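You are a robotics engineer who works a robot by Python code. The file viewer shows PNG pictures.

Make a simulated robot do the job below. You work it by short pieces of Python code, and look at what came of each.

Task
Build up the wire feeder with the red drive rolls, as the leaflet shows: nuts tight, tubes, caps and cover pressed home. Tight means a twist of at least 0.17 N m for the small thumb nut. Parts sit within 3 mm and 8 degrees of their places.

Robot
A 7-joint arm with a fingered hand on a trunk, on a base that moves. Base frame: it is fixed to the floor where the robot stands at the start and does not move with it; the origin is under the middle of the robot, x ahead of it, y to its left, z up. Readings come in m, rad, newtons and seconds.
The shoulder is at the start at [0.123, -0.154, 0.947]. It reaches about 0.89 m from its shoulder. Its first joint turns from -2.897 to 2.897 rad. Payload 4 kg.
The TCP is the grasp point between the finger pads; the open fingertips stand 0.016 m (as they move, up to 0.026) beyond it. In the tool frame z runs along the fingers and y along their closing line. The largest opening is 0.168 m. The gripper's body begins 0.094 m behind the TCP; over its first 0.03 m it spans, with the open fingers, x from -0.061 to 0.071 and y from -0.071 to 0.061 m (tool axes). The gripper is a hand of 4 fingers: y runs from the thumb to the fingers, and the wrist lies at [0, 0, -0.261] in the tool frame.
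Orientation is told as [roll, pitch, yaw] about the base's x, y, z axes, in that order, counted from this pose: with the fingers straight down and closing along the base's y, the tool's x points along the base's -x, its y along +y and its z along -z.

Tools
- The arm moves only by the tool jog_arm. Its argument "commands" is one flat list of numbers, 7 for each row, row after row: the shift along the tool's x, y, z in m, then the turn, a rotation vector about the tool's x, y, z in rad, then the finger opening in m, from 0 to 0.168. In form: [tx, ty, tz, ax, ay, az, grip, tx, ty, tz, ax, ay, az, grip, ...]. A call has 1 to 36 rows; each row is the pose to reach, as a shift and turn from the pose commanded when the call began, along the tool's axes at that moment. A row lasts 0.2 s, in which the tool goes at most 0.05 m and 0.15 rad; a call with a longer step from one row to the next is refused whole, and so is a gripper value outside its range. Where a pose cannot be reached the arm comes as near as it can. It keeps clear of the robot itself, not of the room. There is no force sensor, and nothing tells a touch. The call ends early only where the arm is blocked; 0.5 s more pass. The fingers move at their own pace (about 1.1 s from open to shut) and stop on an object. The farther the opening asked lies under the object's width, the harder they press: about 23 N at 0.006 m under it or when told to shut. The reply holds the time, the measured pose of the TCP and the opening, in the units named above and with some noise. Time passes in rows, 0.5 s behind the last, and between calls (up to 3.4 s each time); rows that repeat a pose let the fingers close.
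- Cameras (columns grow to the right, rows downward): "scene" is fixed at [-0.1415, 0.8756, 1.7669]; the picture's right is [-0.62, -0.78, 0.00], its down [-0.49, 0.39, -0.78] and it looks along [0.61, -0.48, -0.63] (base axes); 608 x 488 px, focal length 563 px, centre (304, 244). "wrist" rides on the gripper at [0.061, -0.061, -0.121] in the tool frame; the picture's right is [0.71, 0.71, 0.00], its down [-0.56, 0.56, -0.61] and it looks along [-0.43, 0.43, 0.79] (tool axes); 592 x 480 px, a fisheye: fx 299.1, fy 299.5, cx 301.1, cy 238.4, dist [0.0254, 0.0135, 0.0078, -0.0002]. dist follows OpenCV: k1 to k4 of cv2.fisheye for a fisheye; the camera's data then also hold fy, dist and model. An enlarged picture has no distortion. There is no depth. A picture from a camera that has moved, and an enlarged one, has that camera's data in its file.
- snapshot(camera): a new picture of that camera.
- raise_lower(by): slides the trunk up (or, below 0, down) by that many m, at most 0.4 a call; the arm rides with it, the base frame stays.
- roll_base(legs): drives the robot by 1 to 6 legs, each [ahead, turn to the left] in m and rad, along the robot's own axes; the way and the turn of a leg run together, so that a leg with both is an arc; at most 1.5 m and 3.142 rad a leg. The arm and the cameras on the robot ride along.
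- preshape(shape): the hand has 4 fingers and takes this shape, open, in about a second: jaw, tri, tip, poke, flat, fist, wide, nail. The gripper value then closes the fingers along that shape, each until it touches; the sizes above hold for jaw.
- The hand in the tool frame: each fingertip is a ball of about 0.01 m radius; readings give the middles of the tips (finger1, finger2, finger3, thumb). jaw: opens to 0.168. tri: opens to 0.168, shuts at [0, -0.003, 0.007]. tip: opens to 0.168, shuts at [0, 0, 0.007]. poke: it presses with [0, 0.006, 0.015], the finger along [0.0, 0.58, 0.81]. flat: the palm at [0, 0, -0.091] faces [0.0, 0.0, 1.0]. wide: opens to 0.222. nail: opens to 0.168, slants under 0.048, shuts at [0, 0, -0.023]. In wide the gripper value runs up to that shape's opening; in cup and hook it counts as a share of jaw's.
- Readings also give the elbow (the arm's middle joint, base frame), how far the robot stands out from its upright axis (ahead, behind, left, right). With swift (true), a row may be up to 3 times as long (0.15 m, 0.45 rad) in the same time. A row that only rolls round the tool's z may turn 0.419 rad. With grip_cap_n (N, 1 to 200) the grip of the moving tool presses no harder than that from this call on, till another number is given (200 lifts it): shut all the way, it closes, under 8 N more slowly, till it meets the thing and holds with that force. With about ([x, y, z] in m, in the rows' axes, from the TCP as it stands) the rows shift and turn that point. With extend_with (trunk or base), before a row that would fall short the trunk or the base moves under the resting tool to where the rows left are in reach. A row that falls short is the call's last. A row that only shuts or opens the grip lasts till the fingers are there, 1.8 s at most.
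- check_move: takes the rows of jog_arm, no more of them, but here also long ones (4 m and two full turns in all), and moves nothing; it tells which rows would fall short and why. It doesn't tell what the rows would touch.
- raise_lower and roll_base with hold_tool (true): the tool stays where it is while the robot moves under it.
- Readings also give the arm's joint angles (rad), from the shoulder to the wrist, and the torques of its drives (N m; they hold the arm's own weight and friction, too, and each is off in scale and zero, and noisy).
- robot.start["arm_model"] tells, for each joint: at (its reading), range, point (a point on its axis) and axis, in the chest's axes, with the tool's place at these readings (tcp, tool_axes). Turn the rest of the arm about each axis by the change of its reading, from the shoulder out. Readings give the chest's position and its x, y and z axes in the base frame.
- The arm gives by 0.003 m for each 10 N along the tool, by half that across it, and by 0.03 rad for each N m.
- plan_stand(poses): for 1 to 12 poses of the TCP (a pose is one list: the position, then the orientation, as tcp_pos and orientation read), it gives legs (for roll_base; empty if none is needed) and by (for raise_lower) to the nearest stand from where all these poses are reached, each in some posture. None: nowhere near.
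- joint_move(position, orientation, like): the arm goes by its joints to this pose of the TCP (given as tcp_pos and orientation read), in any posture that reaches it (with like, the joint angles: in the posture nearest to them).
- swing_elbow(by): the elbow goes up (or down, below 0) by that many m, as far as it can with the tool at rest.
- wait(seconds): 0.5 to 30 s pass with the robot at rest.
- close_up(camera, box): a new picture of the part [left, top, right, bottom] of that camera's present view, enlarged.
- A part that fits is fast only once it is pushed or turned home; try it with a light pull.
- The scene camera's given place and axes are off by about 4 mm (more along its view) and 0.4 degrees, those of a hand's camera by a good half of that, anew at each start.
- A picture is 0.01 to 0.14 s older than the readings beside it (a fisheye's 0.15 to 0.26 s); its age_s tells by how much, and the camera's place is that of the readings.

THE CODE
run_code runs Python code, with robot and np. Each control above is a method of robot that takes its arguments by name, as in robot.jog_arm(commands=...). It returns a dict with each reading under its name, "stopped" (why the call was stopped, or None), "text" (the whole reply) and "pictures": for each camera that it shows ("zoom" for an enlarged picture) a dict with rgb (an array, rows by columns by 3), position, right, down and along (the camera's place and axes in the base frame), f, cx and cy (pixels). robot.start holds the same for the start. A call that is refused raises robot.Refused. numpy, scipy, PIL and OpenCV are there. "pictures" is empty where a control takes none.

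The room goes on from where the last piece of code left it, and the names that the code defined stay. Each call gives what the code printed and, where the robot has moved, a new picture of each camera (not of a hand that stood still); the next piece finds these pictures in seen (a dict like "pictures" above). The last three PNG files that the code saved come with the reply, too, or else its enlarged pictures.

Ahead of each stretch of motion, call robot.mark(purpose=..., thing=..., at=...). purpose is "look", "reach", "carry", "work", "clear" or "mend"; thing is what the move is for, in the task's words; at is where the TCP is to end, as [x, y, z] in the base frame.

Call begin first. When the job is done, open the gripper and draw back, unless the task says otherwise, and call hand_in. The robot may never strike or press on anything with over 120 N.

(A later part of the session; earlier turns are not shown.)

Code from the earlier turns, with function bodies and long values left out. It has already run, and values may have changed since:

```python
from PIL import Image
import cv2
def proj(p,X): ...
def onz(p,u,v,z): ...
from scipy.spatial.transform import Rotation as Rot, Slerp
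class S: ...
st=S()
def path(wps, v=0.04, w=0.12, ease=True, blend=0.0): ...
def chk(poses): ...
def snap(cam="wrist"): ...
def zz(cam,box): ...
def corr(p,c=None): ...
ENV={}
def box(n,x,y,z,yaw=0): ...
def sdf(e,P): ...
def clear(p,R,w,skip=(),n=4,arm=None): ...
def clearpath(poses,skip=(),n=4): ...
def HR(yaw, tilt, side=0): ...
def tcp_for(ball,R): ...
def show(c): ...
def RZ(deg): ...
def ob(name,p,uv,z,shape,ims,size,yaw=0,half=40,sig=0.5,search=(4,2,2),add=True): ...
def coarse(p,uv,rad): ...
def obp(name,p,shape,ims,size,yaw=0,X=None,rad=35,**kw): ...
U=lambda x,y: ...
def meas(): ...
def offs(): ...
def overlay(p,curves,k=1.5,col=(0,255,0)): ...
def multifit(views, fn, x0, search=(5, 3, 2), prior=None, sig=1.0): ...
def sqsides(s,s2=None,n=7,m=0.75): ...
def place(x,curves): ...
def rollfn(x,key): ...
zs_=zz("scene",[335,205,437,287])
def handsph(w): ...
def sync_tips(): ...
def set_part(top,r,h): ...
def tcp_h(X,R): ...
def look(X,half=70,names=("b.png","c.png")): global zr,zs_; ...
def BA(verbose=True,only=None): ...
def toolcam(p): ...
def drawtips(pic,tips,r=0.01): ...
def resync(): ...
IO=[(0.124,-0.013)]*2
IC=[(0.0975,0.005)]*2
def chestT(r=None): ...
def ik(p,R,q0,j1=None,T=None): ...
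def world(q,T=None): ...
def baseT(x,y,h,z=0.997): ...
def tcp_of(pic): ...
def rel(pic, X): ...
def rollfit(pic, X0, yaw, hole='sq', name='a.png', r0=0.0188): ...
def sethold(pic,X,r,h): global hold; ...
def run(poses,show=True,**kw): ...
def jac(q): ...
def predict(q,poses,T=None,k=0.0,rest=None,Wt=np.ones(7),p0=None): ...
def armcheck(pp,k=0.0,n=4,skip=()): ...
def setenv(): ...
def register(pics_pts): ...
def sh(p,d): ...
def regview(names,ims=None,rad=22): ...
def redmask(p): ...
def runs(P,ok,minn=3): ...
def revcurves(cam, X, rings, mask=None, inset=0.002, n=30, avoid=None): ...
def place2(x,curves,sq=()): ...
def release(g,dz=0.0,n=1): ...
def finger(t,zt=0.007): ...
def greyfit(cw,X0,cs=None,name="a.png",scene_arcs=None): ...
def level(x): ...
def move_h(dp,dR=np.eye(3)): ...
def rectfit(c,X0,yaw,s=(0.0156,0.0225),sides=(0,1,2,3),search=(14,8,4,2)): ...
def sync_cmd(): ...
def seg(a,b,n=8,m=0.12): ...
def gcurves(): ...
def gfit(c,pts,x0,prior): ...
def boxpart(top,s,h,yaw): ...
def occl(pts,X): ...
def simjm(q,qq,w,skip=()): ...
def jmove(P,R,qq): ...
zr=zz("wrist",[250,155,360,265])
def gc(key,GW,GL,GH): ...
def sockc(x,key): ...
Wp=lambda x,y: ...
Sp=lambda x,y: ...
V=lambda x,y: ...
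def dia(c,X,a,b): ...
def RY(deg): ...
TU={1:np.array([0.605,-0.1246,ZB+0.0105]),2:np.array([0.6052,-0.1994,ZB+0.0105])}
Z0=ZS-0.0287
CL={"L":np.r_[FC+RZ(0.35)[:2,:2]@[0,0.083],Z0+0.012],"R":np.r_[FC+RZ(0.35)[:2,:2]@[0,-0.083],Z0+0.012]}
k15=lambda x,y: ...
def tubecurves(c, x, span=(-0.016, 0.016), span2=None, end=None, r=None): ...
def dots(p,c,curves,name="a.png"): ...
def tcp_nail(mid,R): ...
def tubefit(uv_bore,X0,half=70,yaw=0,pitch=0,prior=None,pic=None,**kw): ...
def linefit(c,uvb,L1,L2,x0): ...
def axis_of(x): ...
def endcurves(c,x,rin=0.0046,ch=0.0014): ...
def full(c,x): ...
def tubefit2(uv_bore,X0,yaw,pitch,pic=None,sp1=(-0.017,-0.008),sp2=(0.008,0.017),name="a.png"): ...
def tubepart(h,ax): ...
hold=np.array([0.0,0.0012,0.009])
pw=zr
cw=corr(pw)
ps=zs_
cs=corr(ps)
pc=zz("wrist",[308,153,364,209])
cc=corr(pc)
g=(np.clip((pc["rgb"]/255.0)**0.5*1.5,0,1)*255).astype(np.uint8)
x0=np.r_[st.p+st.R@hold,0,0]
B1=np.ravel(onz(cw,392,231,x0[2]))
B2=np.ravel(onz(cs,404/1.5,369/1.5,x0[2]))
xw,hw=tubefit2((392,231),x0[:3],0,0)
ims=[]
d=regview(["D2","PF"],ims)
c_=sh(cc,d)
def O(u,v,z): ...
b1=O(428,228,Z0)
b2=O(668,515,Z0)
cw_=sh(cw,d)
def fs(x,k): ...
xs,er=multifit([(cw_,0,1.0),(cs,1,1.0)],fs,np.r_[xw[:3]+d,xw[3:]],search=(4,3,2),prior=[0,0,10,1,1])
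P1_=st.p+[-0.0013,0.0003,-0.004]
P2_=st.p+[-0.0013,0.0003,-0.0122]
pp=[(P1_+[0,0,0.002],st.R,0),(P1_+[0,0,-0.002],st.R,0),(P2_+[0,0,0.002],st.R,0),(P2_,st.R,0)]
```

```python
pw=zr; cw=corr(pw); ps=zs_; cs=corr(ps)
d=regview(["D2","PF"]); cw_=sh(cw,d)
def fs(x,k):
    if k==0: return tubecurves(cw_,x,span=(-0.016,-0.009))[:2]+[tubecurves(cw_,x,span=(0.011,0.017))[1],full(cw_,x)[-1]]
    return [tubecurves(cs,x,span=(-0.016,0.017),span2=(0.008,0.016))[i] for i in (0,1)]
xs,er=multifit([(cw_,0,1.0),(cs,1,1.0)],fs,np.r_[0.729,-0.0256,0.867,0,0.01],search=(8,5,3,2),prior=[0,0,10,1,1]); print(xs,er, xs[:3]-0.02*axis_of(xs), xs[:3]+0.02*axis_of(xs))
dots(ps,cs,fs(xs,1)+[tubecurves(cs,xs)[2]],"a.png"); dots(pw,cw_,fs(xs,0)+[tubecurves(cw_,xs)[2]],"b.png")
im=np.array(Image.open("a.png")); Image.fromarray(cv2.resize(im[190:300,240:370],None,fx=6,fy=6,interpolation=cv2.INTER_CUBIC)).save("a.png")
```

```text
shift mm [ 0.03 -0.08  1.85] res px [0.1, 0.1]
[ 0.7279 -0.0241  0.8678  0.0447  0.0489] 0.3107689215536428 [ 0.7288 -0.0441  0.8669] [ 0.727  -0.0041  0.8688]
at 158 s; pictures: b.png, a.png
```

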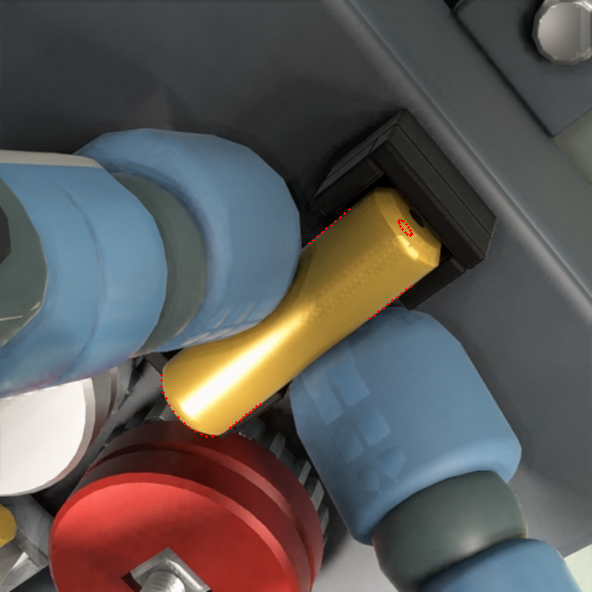

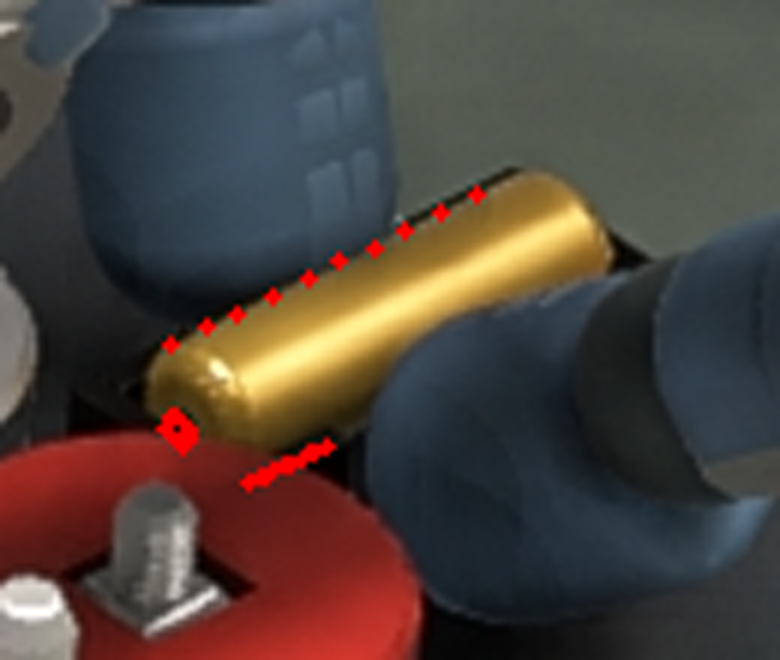

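```python
XR=np.array([0.7285,-0.0258,0.866]); st.part=None; st.held=0
Rq=RY(-14.5)@RZ(0.35)@HR(90,9.5)
Pc=XR-Rq[:,2]*0.019; Pu=XR-Rq[:,2]*0.025
st.idle=IC; print(show(clear(Pc+[0,0,-0.002],Rq,0.002,("tube1",),6)))
P=st.p+[0,0,0.0015]; Rm=RY(-14.5)@RZ(0.35)@HR(90,8)
pp=[(P,st.R,0.0),(P,st.R,0.019),(P,st.R,0.019),((P+Pu)/2,Rm,0.019),(Pu,Rq,0.019),(Pu,Rq,0.019)]
robot.mark(purpose="clear",thing="first brass tube",at=[float(v) for v in Pu])
run(pp)
look(XR,70)
```

```text
guide/idle3 0.1 clipo2/f2 1.9 clipi2/f2 4.4 block/f2 7.2 ygp2/idle1 8.0 rollD1/idle3 11.4
stopped None | tcp [ 0.7219 -0.0299  0.8896] rpy [-0.259, -0.158, 1.616] w 0.0189 | err mm [-0.5  0.  -0.3] rot [-0.001 -0.003 -0.003]
  q [1.885, 0.553, 0.534, 1.408, -0.667, 1.072, 2.847] tau [0.74, -0.69, -14.08, -7.38, -0.49, -0.47, 0.01] elbow [0.4521, 0.1022, 1.2015] chest [0.1909, 0.2195, 0.9954]
  tips [[0.1237, -0.0002, -0.0122], [0.0, 0.0193, 0.007], [-0.1233, 0.0006, -0.0118], [0.0004, -0.018, 0.0075]]
at 160 s; pictures: scene, wrist, b.png, c.png
```

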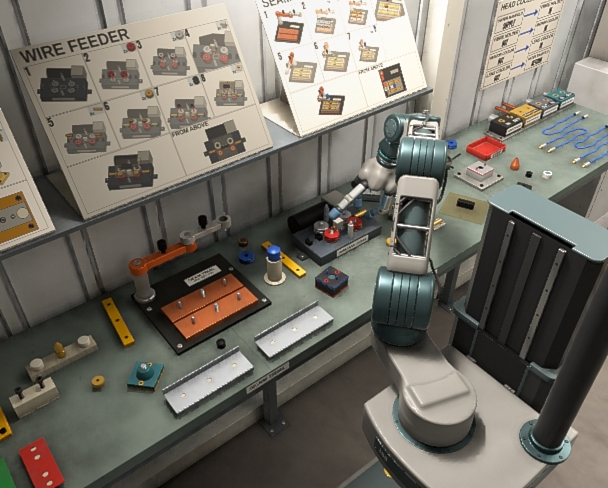

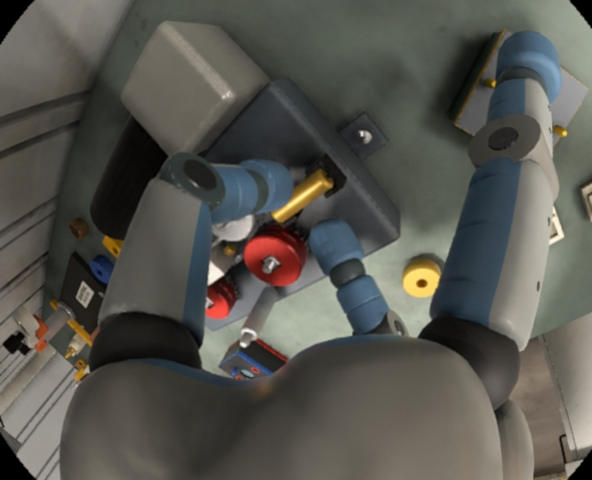

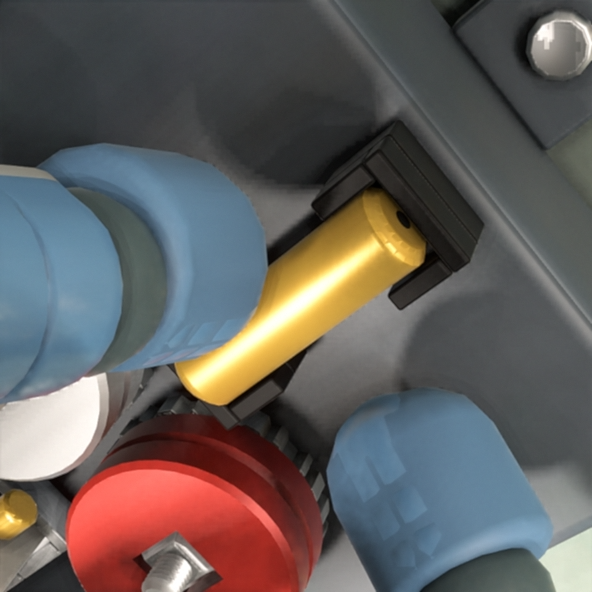

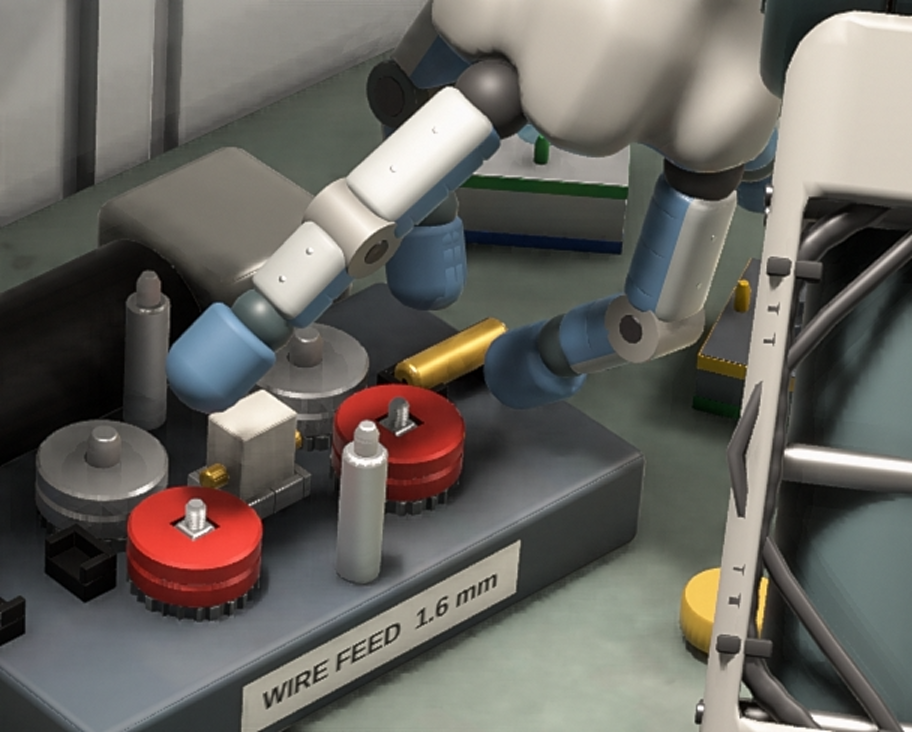

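```python
pre_R=zs_; pre_Rw=zr
Pd=Pc+[0,0,-0.011]
pp=[(Pu,Rq,0.0),(Pc+[0,0,0.001],Rq,0.0),(Pc+[0,0,-0.004],Rq,0.0),(Pc+[0,0,-0.008],Rq,0.0),(Pd,Rq,0.0)]
robot.mark(purpose="work",thing="first brass tube",at=[float(v) for v in Pc])
t0=st.last["clock"]; run(pp,grip_cap_n=18); print(st.last["clock"]-t0, Pc)
look(XR,70)
```

```text
stopped None | tcp [ 0.7259 -0.0289  0.8853] rpy [-0.274, -0.15, 1.621] w 0.0002 | err mm [ 2.1  0.  12.2] rot [-0.008 -0.018 -0.   ]
  q [1.866, 0.571, 0.534, 1.436, -0.635, 1.035, 2.806] tau [1.78, 0.53, -2.73, 0.61, 1.01, 1.69, 0.04] elbow [0.4547, 0.1059, 1.204] chest [0.1895, 0.2213, 0.9973]
  tips [[0.1085, 0.0007, -0.0018], [0.0003, 0.0071, 0.006], [-0.1091, -0.0003, -0.0022], [0.0003, -0.0063, 0.0059]]
1.8999999999999773 [ 0.7238 -0.0289  0.8841]
at 162 s; pictures: scene, wrist, b.png, c.png
```

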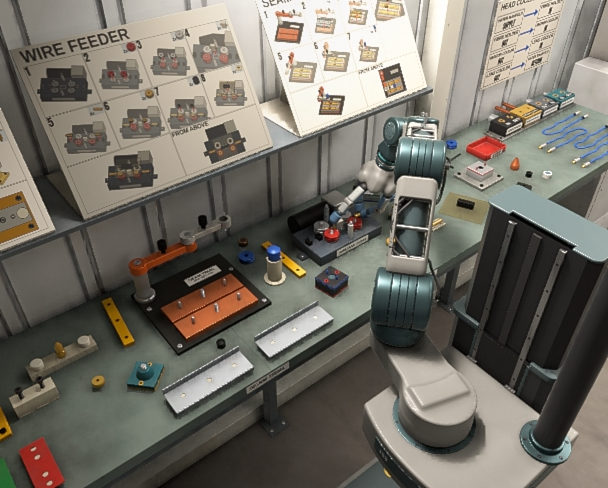

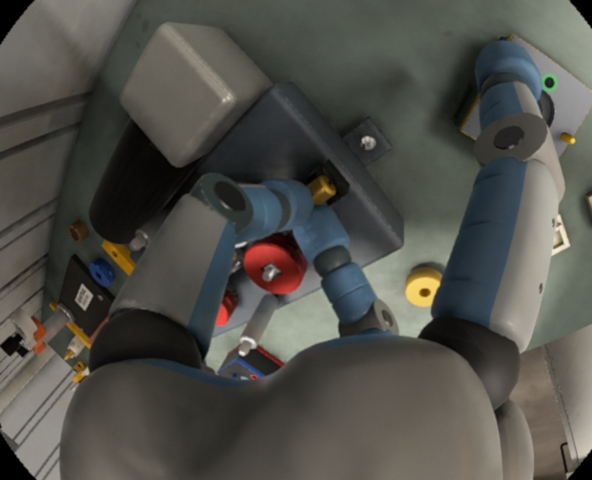

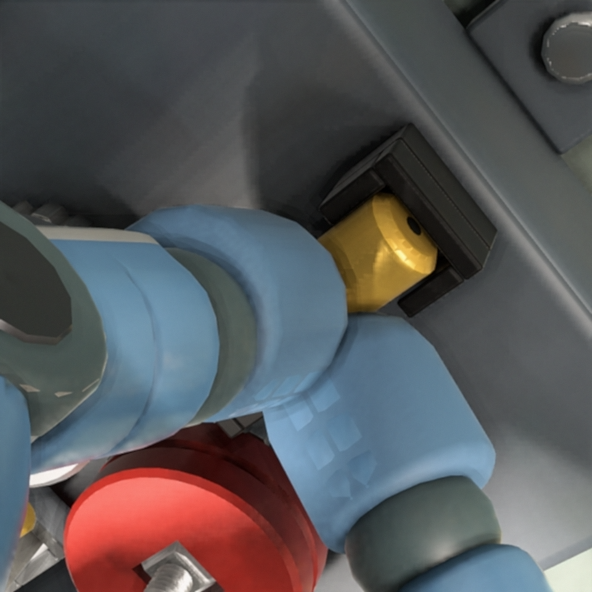

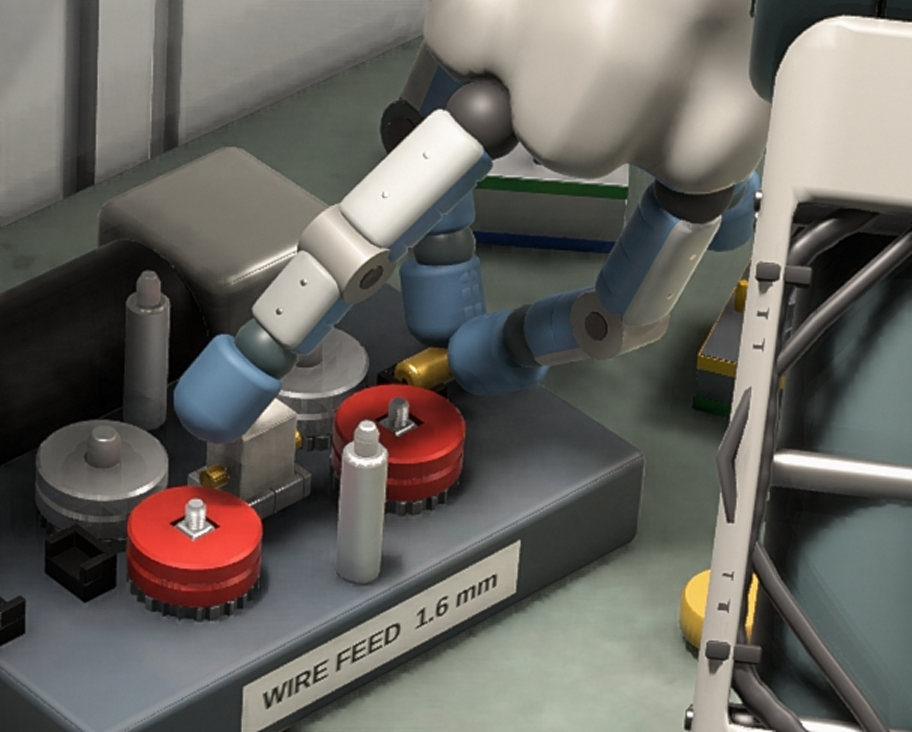

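```python
pp=[(Pc+[0,0,-0.004],Rq,0.0),(Pc+[0,0,0.002],Rq,0.004),(Pu,Rq,0.019)]
robot.mark(purpose="clear",thing="first brass tube",at=[float(v) for v in Pu])
run(pp)
look(XR,70)
a=pre_R["rgb"][195:285,245:355]; b=zs_["rgb"][195:285,245:355]
Image.fromarray(cv2.resize(np.hstack([a,b]),None,fx=5,fy=5,interpolation=cv2.INTER_CUBIC)).save("a.png")
gm=lambda im:(np.clip((im/255.0)**0.6*1.2,0,1)*255).astype(np.uint8)
Image.fromarray(cv2.resize(np.hstack([gm(pre_Rw["rgb"][100:450,160:500]),gm(zr["rgb"][100:450,160:500])]),None,fx=1.8,fy=1.8,interpolation=cv2.INTER_CUBIC)).save("b.png")
```

```text
stopped None | tcp [ 0.7225 -0.0291  0.8894] rpy [-0.258, -0.16, 1.616] w 0.0169 | err mm [ 0.1  0.8 -0.5] rot [ 0.001 -0.002 -0.003]
  q [1.878, 0.562, 0.529, 1.417, -0.665, 1.068, 2.843] tau [0.94, -0.53, -14.21, -7.33, -0.46, -0.32, -0.06] elbow [0.4487, 0.1025, 1.2038] chest [0.1908, 0.2213, 0.9968]
  tips [[0.1233, 0.0, -0.0119], [0.0002, 0.019, 0.0064], [-0.1231, 0.0003, -0.0116], [0.0002, -0.0181, 0.007]]
at 163 s; pictures: scene, wrist, c.png, a.png, b.png
```

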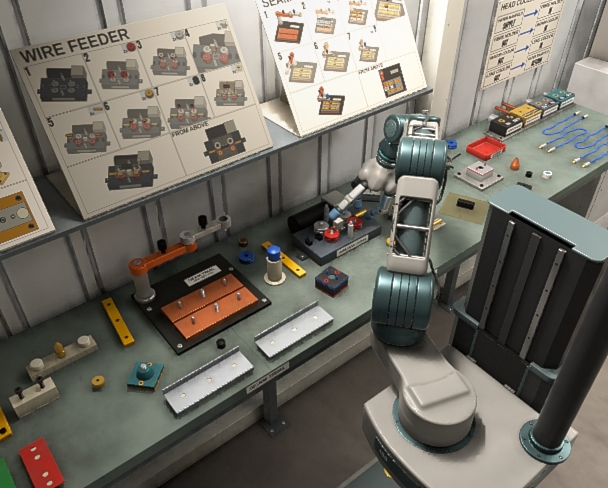

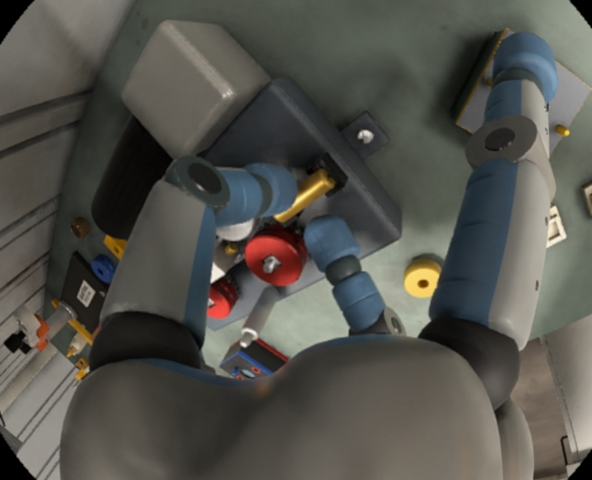

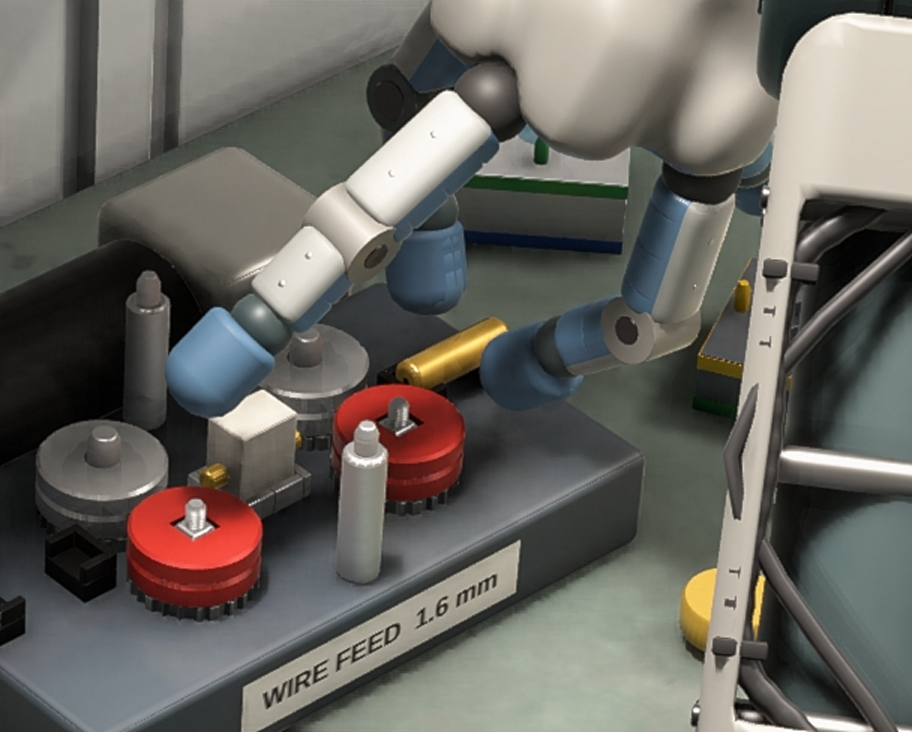

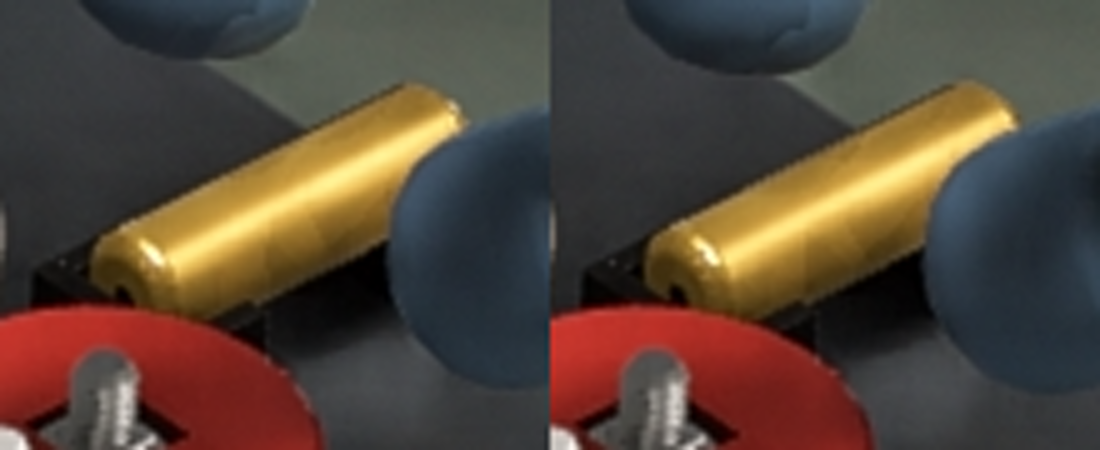

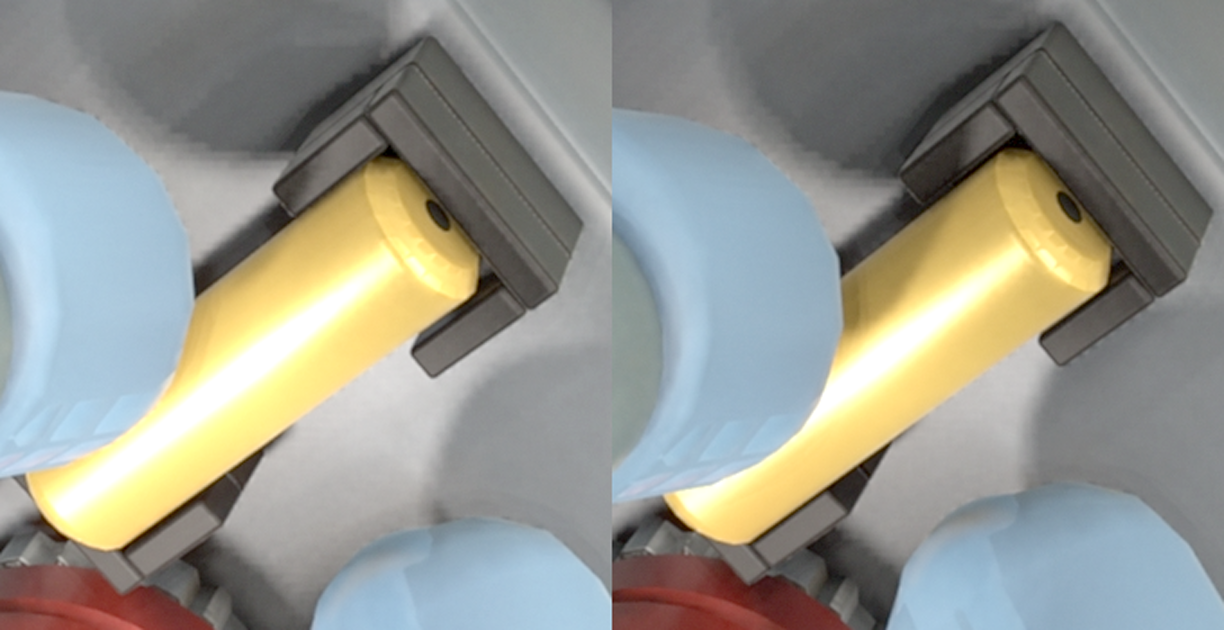

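```python
pz=zz("wrist",[303,150,353,200]); Image.fromarray(cv2.resize(gm(pz["rgb"]),None,fx=1.7,fy=1.7,interpolation=cv2.INTER_CUBIC)).save("a.png")
def clipcurves(x,sgn=-1):
    # x: pocket end wall's inner face centre (x,y), top z, half inner width, wall thickness
    cx,cy,z,hw,t=x[:5]; L=np.linspace
    out=[]
    for s in (1,-1):
        out.append(np.c_[np.full(8,cx+s*(hw+t)),cy-sgn*L(0.001,0.008,8),np.full(8,z)])
    out.append(np.c_[cx+L(-0.008,0.008,10),np.full(10,cy+sgn*t),np.full(10,z)])
    return out
for nm,p in (("before",pre_Rw),("after",zr)):
    c=corr(p); rgb=p["rgb"].astype(float)
    # bore centre
    g=rgb[:,:,0]; u0,v0=(403,219) if nm=="before" else (414,215)
    sub=g[v0-14:v0+15,u0-12:u0+10]; m=(sub<90); lab,n=__import__("scipy.ndimage",fromlist=["label"]).label(m); k=lab[14,12]; yy,xx=np.nonzero(lab==k)
    print(nm,len(xx),xx.mean()+u0-12,yy.mean()+v0-14,np.ravel(onz(c,xx.mean()+u0-12,yy.mean()+v0-14,0.866)))
```

```text
before 387 404.01033591731266 214.80361757105942 [ 0.7299 -0.047   0.866 ]
after 408 414.8799019607843 211.15441176470588 [ 0.7291 -0.0482  0.866 ]
at 163 s; pictures: a.png
```

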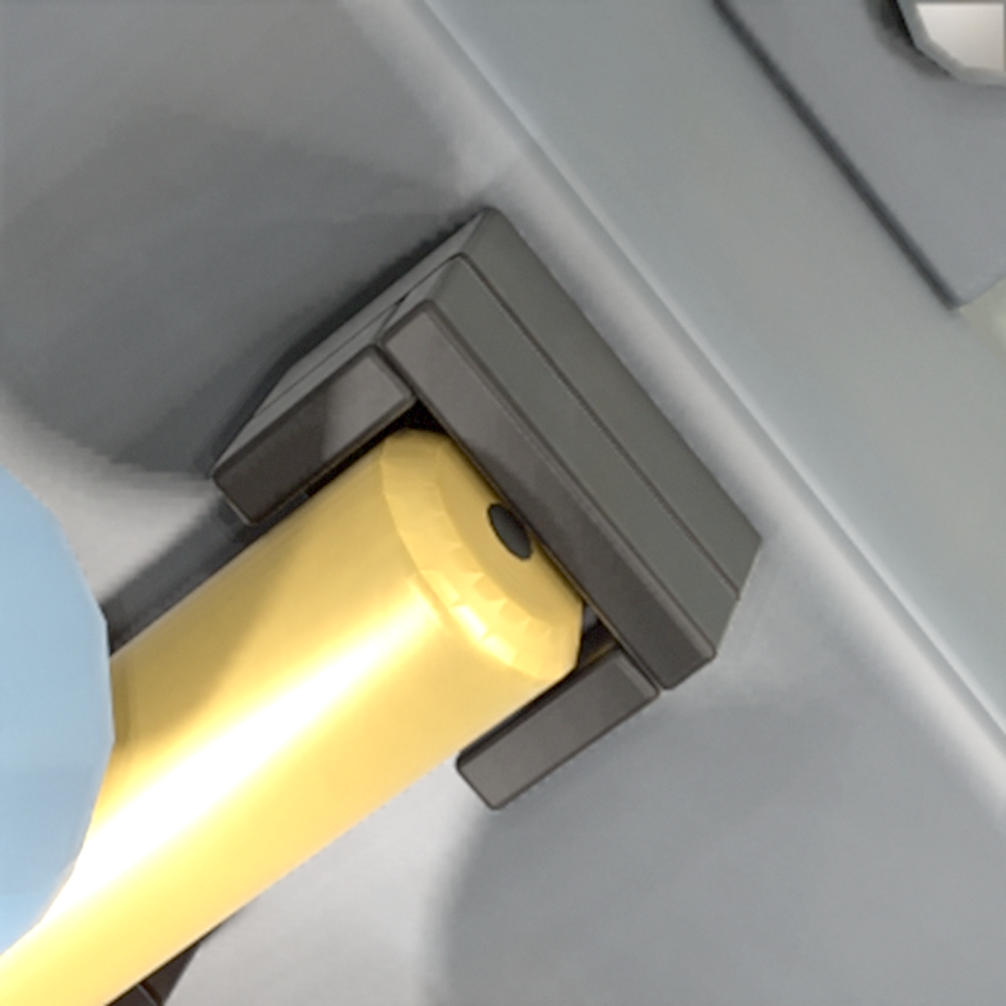

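```python
ENV.pop("tube1",None); box("tubeR",(0.723,0.735),(-0.0456,-0.0056),(0.86,0.872))
print(ENV["tubeR"])
TU[2]=np.array([0.6052,-0.1994,0.8305]); CL["L"]=np.array([0.728,0.1390,0.866])
IM=[(0.111,-0.0025)]*2; st.part=None
for yaw in (88,86,84):
  for tl in (-6.5,-8,-9.5):
    Rp=RY(-14.5)@RZ(0.35)@HR(yaw,tl); Pp=CL["L"]+[0,0,0.001]-Rp@np.array([0,0,0.011]); o=[]
    for idl,w in ((IM,0.009),(IO,0.019)):
        st.idle=idl; o.append(show([c for c in clear(Pp,Rp,w,("clipi1","clipo1"),4)]))
    print(yaw,tl,o)
for tl in (-3,-4.5,-6):
    Rg=HR(86,tl); Pg=tcp_for([0.6052,-0.1994,0.836],Rg); o=[]
    for idl,w in ((IM,0.009),(IO,0.019)):
        st.idle=idl; o.append(show(clear(Pg,Rg,w,("tube2",),4)))
    print(tl,o)
```

```text
('box', array([ 0.729 , -0.0256,  0.866 ]), array([0.006, 0.02 , 0.006]), 0)
88 -6.5 ['block/f2 1.7 D2/idle1 4.7 torch/idle3 5.0 rollD2/idle1 7.0', 'torch/idle3 -5.9 torch2/idle3 -4.3 block/f2 0.6 D2/idle1 10.0']
88 -8 ['block/f2 1.7 torch/idle3 5.3 D2/idle1 6.5 torch2/idle3 7.3', 'torch/idle3 -5.9 torch2/idle3 -3.9 block/f2 0.5 rollP1/thumb 10.4']
88 -9.5 ['block/f2 1.7 torch/idle3 5.7 torch2/idle3 7.7 D2/idle1 8.7', 'torch/idle3 -5.4 torch2/idle3 -3.4 block/f2 0.5 rollP1/thumb 10.6']
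86 -6.5 ['block/f2 1.7 D2/idle1 2.7 rollD2/idle1 6.1 torch/idle3 7.4', 'torch/idle3 -2.3 torch2/idle3 -0.9 block/f2 0.6 D2/idle1 8.8']
86 -8 ['block/f2 1.7 D2/idle1 4.7 torch/idle3 7.8 guide/idle1 8.9', 'torch/idle3 -2.4 torch2/idle3 -0.4 block/f2 0.6 rollP1/thumb 9.6']
86 -9.5 ['block/f2 1.7 D2/idle1 7.1 torch/idle3 8.3 rollP1/thumb 10.1', 'torch/idle3 -1.8 torch2/idle3 0.2 block/f2 0.5 rollP1/thumb 9.8']
84 -6.5 ['D2/idle1 1.4 block/f2 1.8 rollD2/idle1 5.1 guide/idle1 8.7', 'block/f2 0.6 torch/idle3 1.6 torch2/idle3 2.8 D2/idle1 7.7']
84 -8 ['block/f2 1.7 D2/idle1 3.6 rollD2/idle1 7.9 rollP1/thumb 9.3', 'block/f2 0.6 torch/idle3 1.4 torch2/idle3 3.4 rollP1/thumb 8.8']
84 -9.5 ['block/f2 1.7 D2/idle1 6.0 rollP1/thumb 9.4 rollD2/idle1 10.7', 'block/f2 0.6 torch/idle3 2.0 torch2/idle3 4.0 rollP1/thumb 9.0']
-3 ['tray2/f2 1.7 coverh/idle1 5.0 bench/f2 6.0 tray1/idle3 8.6', 'tray2/f2 2.8 bench/f2 6.1 coverh/idle1 9.7 nutA/idle3 18.6']
-4.5 ['tray2/f2 1.7 bench/f2 6.0 tray1/idle3 6.3 coverh/idle1 7.1', 'tray2/f2 2.8 bench/f2 6.1 coverh/idle1 13.0 nutA/idle3 17.0']
-6 ['tray2/thumb 1.7 tray1/idle3 4.1 bench/idle3 4.2 coverh/idle1 9.5', 'tray2/f2 2.8 bench/f2 6.1 nutA/idle3 15.3 coverh/idle1 16.2']
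at 163 s; pictures: none, as the robot has not moved
```

```python
st.idle=IO
Rg=HR(83.5,-6); Pg=tcp_for([0.6052,-0.1994,0.836],Rg); Ph=Pg+[0,0,0.018]
def mid(R1,R2,s): return R1@Rot.from_rotvec(Rot.from_matrix(R1.T@R2).as_rotvec()*s).as_matrix()
wps=[(st.p+[-0.008,-0.004,0.025],st.R,0.02,0.025),(np.array([0.625,-0.175,0.912]),mid(st.R,Rg,0.85),0.02,0.04),(Ph+[0,0,0.02],Rg,0.02,0.03),(Ph,Rg,0.02,0.018)]
pp=path(wps,w=0.1,blend=0.7); print(len(pp),[np.round(p,3).tolist() for p,R,g in pp])
print(show(clearpath(pp,n=6))); qs=armcheck(pp)
if chk(pp):
    robot.mark(purpose="reach",thing="second brass tube",at=[float(v) for v in Pg])
    run(pp,grip_cap_n=3); look(TU[2],55)
```

```text
9 [[0.719, -0.032, 0.901], [0.705, -0.049, 0.913], [0.685, -0.08, 0.914], [0.664, -0.113, 0.913], [0.643, -0.146, 0.913], [0.624, -0.175, 0.906], [0.611, -0.192, 0.889], [0.605, -0.199, 0.87], [0.605, -0.199, 0.861]]
tubeR/thumb 10.9 tube2/f2 13.1 clipo2/f2 13.2 clipi2/f2 16.0 rollD2/f2 16.0 block/f2 16.6
end q [1.92 0.6  0.67 1.23 0.17 1.15 2.14] j5 at [ 0.5787 -0.1071  1.1444] tube2/f2 13.1 tubeR/thumb 17.8 clipo2/f2 19.9 tray2/f2 20.2
9 rows: every row is in reach
fingertips at the last pose, as now bent (base frame): [[0.591, -0.319, 0.886], [0.586, -0.197, 0.854], [0.619, -0.076, 0.86], [0.623, -0.201, 0.854]]
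stopped None | tcp [ 0.6052 -0.1984  0.86  ] rpy [0.001, 0.103, 1.457] w 0.019 | err mm [-0.1  0.3 -1. ] rot [ 0.002  0.001 -0.   ]
  q [1.932, 0.581, 0.665, 1.246, 0.169, 1.145, 2.142] tau [0.09, -0.66, -15.92, -7.72, 0.22, -0.2, -0.06] elbow [0.4547, 0.0653, 1.1822] chest [0.1902, 0.2209, 0.9974]
  tips [[0.1241, -0.0002, -0.0129], [0.0002, 0.019, 0.0064], [-0.1237, -0.0002, -0.0124], [0.0006, -0.0196, 0.0069]]
at 165 s; pictures: scene, wrist, b.png, c.png
```

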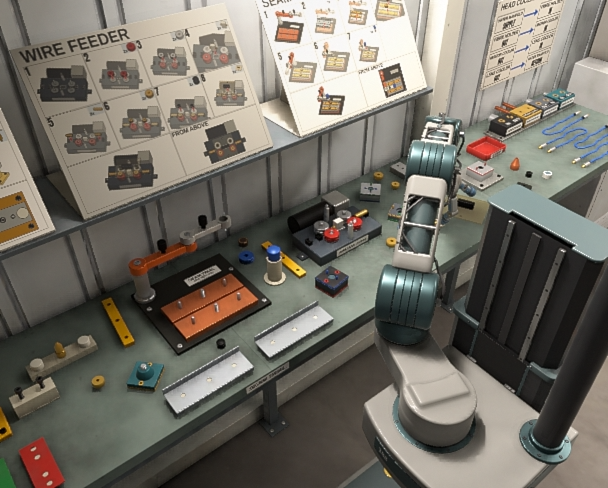

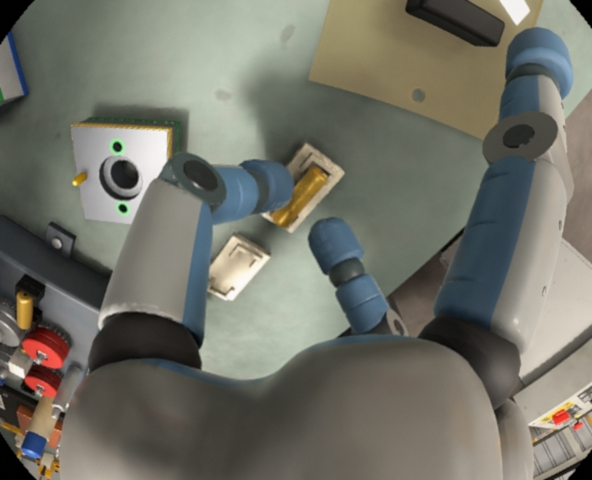

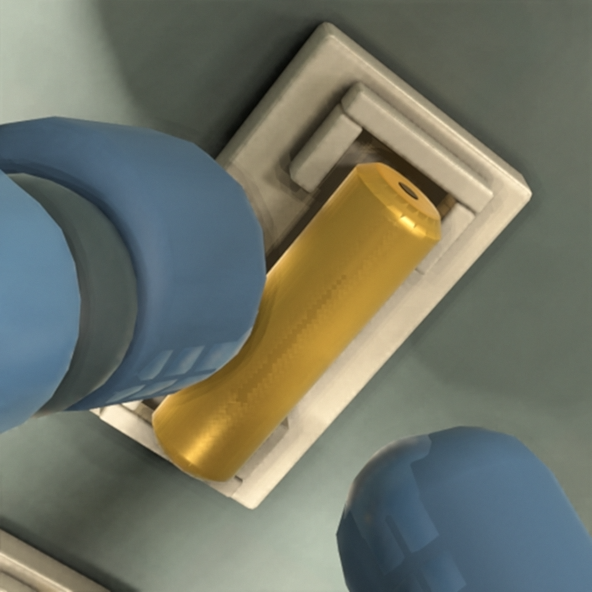

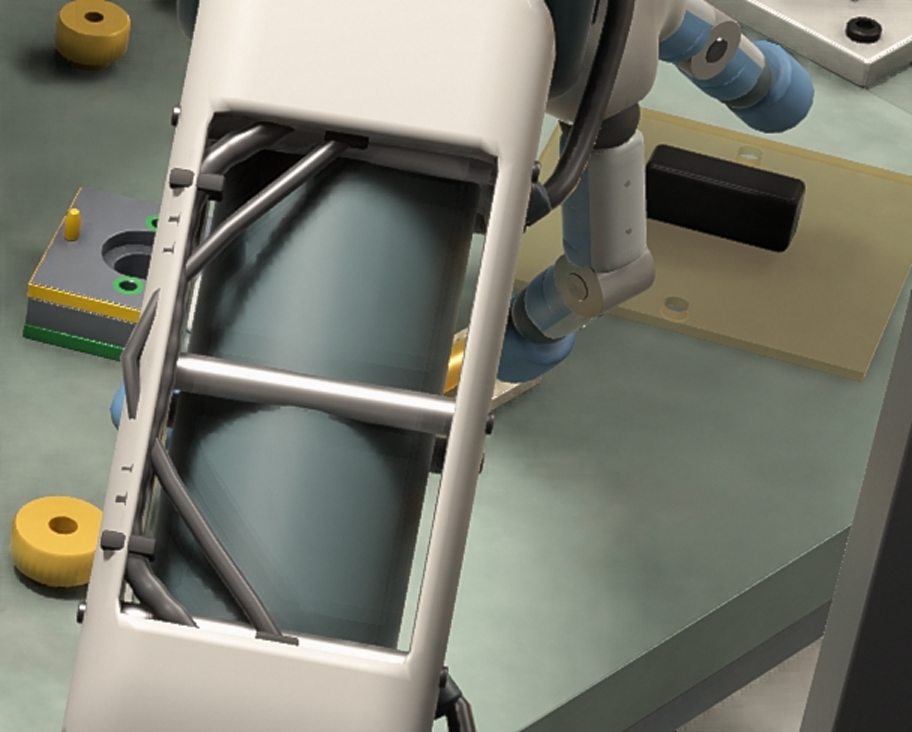

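```python
x,h=tubefit2((408,190),TU[2],0,0); print(st.p+st.R@h)
c=corr(zr); pv,Rv=tcp_of(zr); dv=st.p-pv
x,er=multifit([(c,0,1.0)],lambda x,k: tubecurves(c,x,span=(-0.017,-0.005))+[full(c,x)[-1]],np.r_[x[:2],0.8305-dv[2],0,0],search=(10,5,3,2),prior=[0,0,3e4,1,3e3]); print(x,er,x[:3]+dv)
dots(zr,c,tubecurves(c,x,span=(-0.017,0.017))+[full(c,x)[-1]])
COVW=[(zz("wrist",[290,0,550,150]),dv.copy())]; Image.fromarray(COVW[0][0]["rgb"]).save("b.png")
```

```text
tube [ 0.6034 -0.1963  0.8291 -0.033   0.1304] res 0.22 in tool [-0.0038  0.0017  0.0297] axis [-0.9704  0.0764 -0.2293] dv [ 0.0003 -0.0014  0.0019]
[ 0.6037 -0.1978  0.831 ]
[ 0.6033 -0.1967  0.8286  0.0074  0.    ] 0.2994911343621253 [ 0.6035 -0.1981  0.8305]
at 165 s; pictures: a.png, b.png
```

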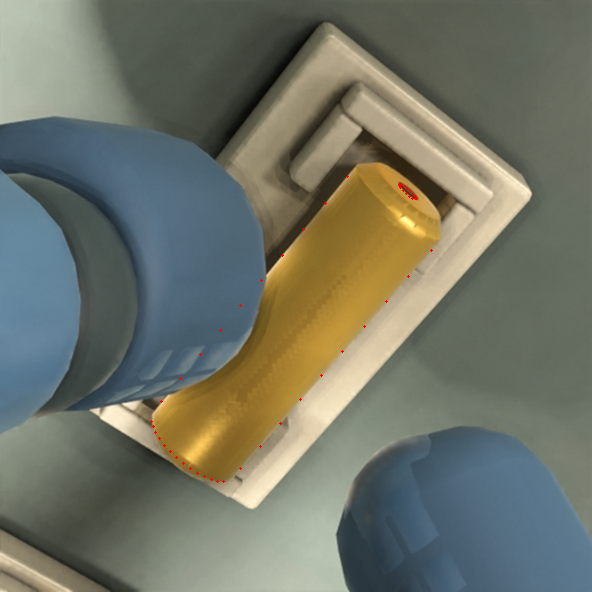

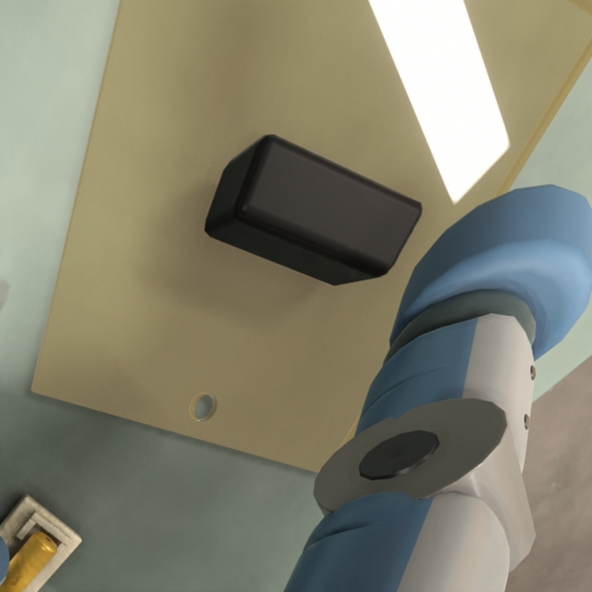

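```python
TU[2]=np.array([0.6037,-0.1982,0.8305]); Pg=tcp_for([0.6037,-0.1982,0.8357],Rg)
pp=[(Pg+[0,0,d],Rg,0.02) for d in (0.014,0.007,0.002,0,0)]+[(Pg,Rg,0.0)]*3
robot.mark(purpose="reach",thing="second brass tube",at=[float(v) for v in Pg])
t0=st.last["clock"]; run(pp); print(len(pp),st.last["clock"]-t0)
look(st.p+st.R@[0,0,0.011],60)
```

```text
stopped None | tcp [ 0.6031 -0.1977  0.8434] rpy [0.001, 0.103, 1.457] w 0.0102 | err mm [-0.7 -0.2  0.7] rot [ 0.002  0.001 -0.   ]
  q [1.918, 0.602, 0.682, 1.278, 0.154, 1.096, 2.152] tau [0.66, -0.58, -15.1, -7.47, 0.16, -0.18, -0.05] elbow [0.4575, 0.0645, 1.1784] chest [0.1901, 0.2209, 0.9974]
  tips [[0.1137, 0.0, -0.0049], [0.0, 0.0139, 0.0073], [-0.1122, -0.0001, -0.0041], [-0.0002, -0.0125, 0.0059]]
8 2.5
at 168 s; pictures: scene, wrist, b.png, c.png
```

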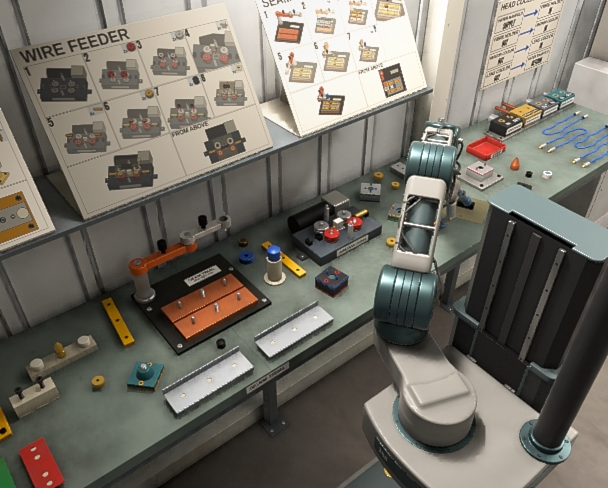

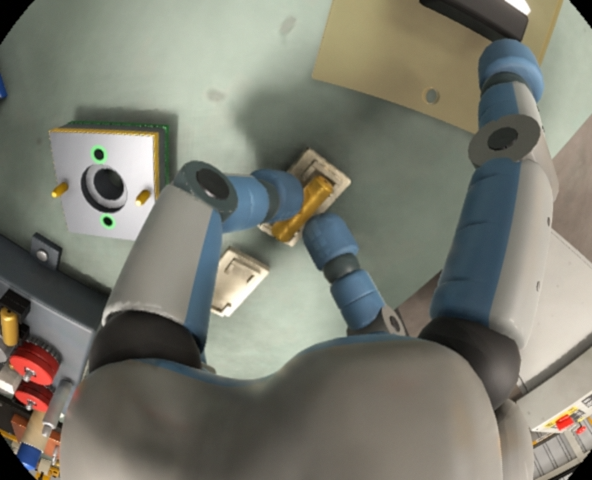

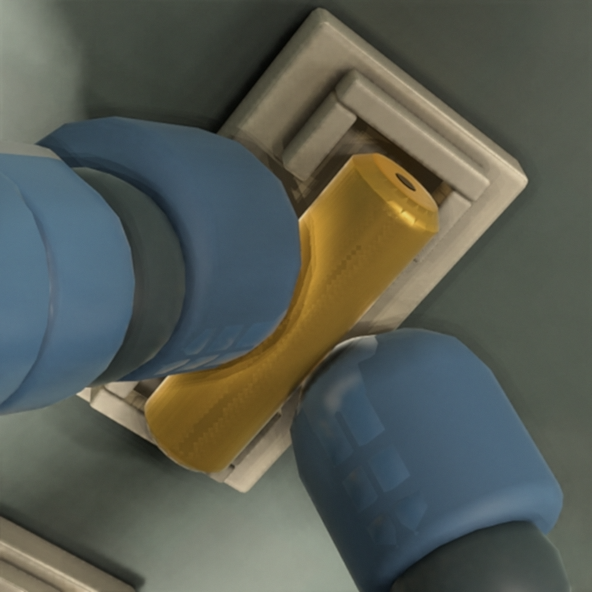

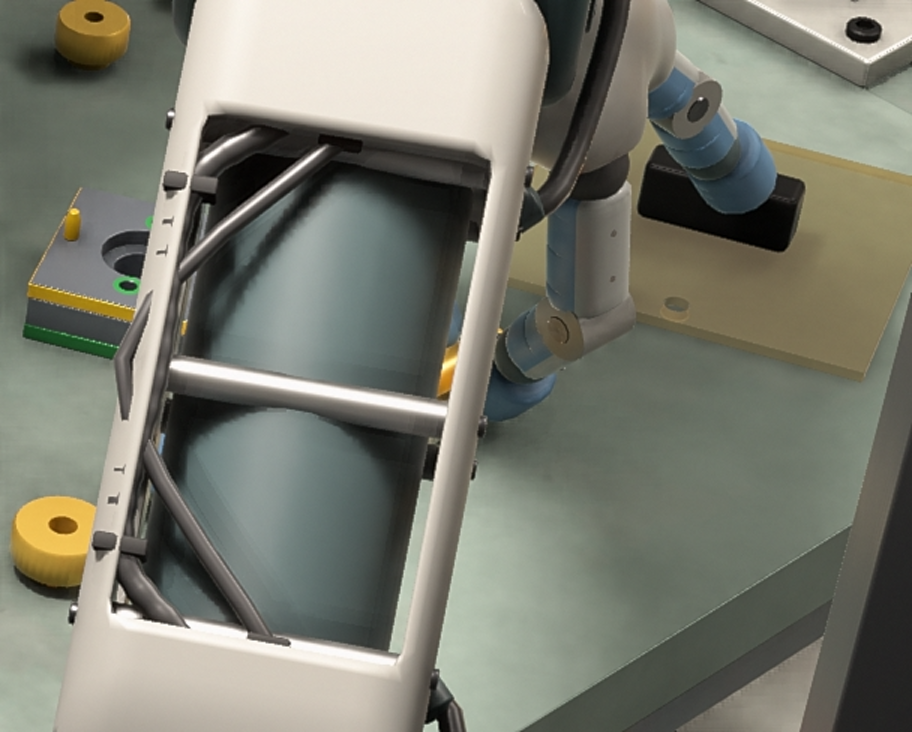

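```python
def bore_ray(p,uv):
    c=corr(p); pv,Rv=tcp_of(p); X=np.ravel(onz(c,uv[0],uv[1],pv[2]-0.01)); o=Rv.T@(c["position"]-pv); X=Rv.T@(X-pv)
    return o+(X-o)*(0.0-o[1])/(X[1]-o[1])
pB=zr
pp=[(Pg+d,Rg,0.0) for d in ([0,0,0.002],[0,0,0.007],[0,0.002,0.009],[0,0.0045,0.0095])]
robot.mark(purpose="carry",thing="second brass tube",at=[float(v) for v in pp[-1][0]])
run(pp)
bx=proj(corr(snap()),st.p+st.R@[0,0,0.011])[0]
look(st.p+st.R@[0,0,0.011],60)
```

```text
stopped None | tcp [ 0.6038 -0.1916  0.8518] rpy [0.001, 0.105, 1.457] w 0.0 | err mm [ 0.   1.4 -0.4] rot [-0.     0.001 -0.   ]
  q [1.908, 0.611, 0.656, 1.29, 0.157, 1.11, 2.15] tau [0.92, -0.59, -15.62, -7.59, 0.18, -0.05, -0.02] elbow [0.4558, 0.071, 1.1842] chest [0.1902, 0.2209, 0.9974]
  tips [[0.1226, -0.0002, -0.0126], [0.0001, 0.0092, 0.0069], [-0.1244, -0.0001, -0.0122], [0.0, -0.0079, 0.0076]]
at 169 s; pictures: scene, wrist, b.png, c.png
```

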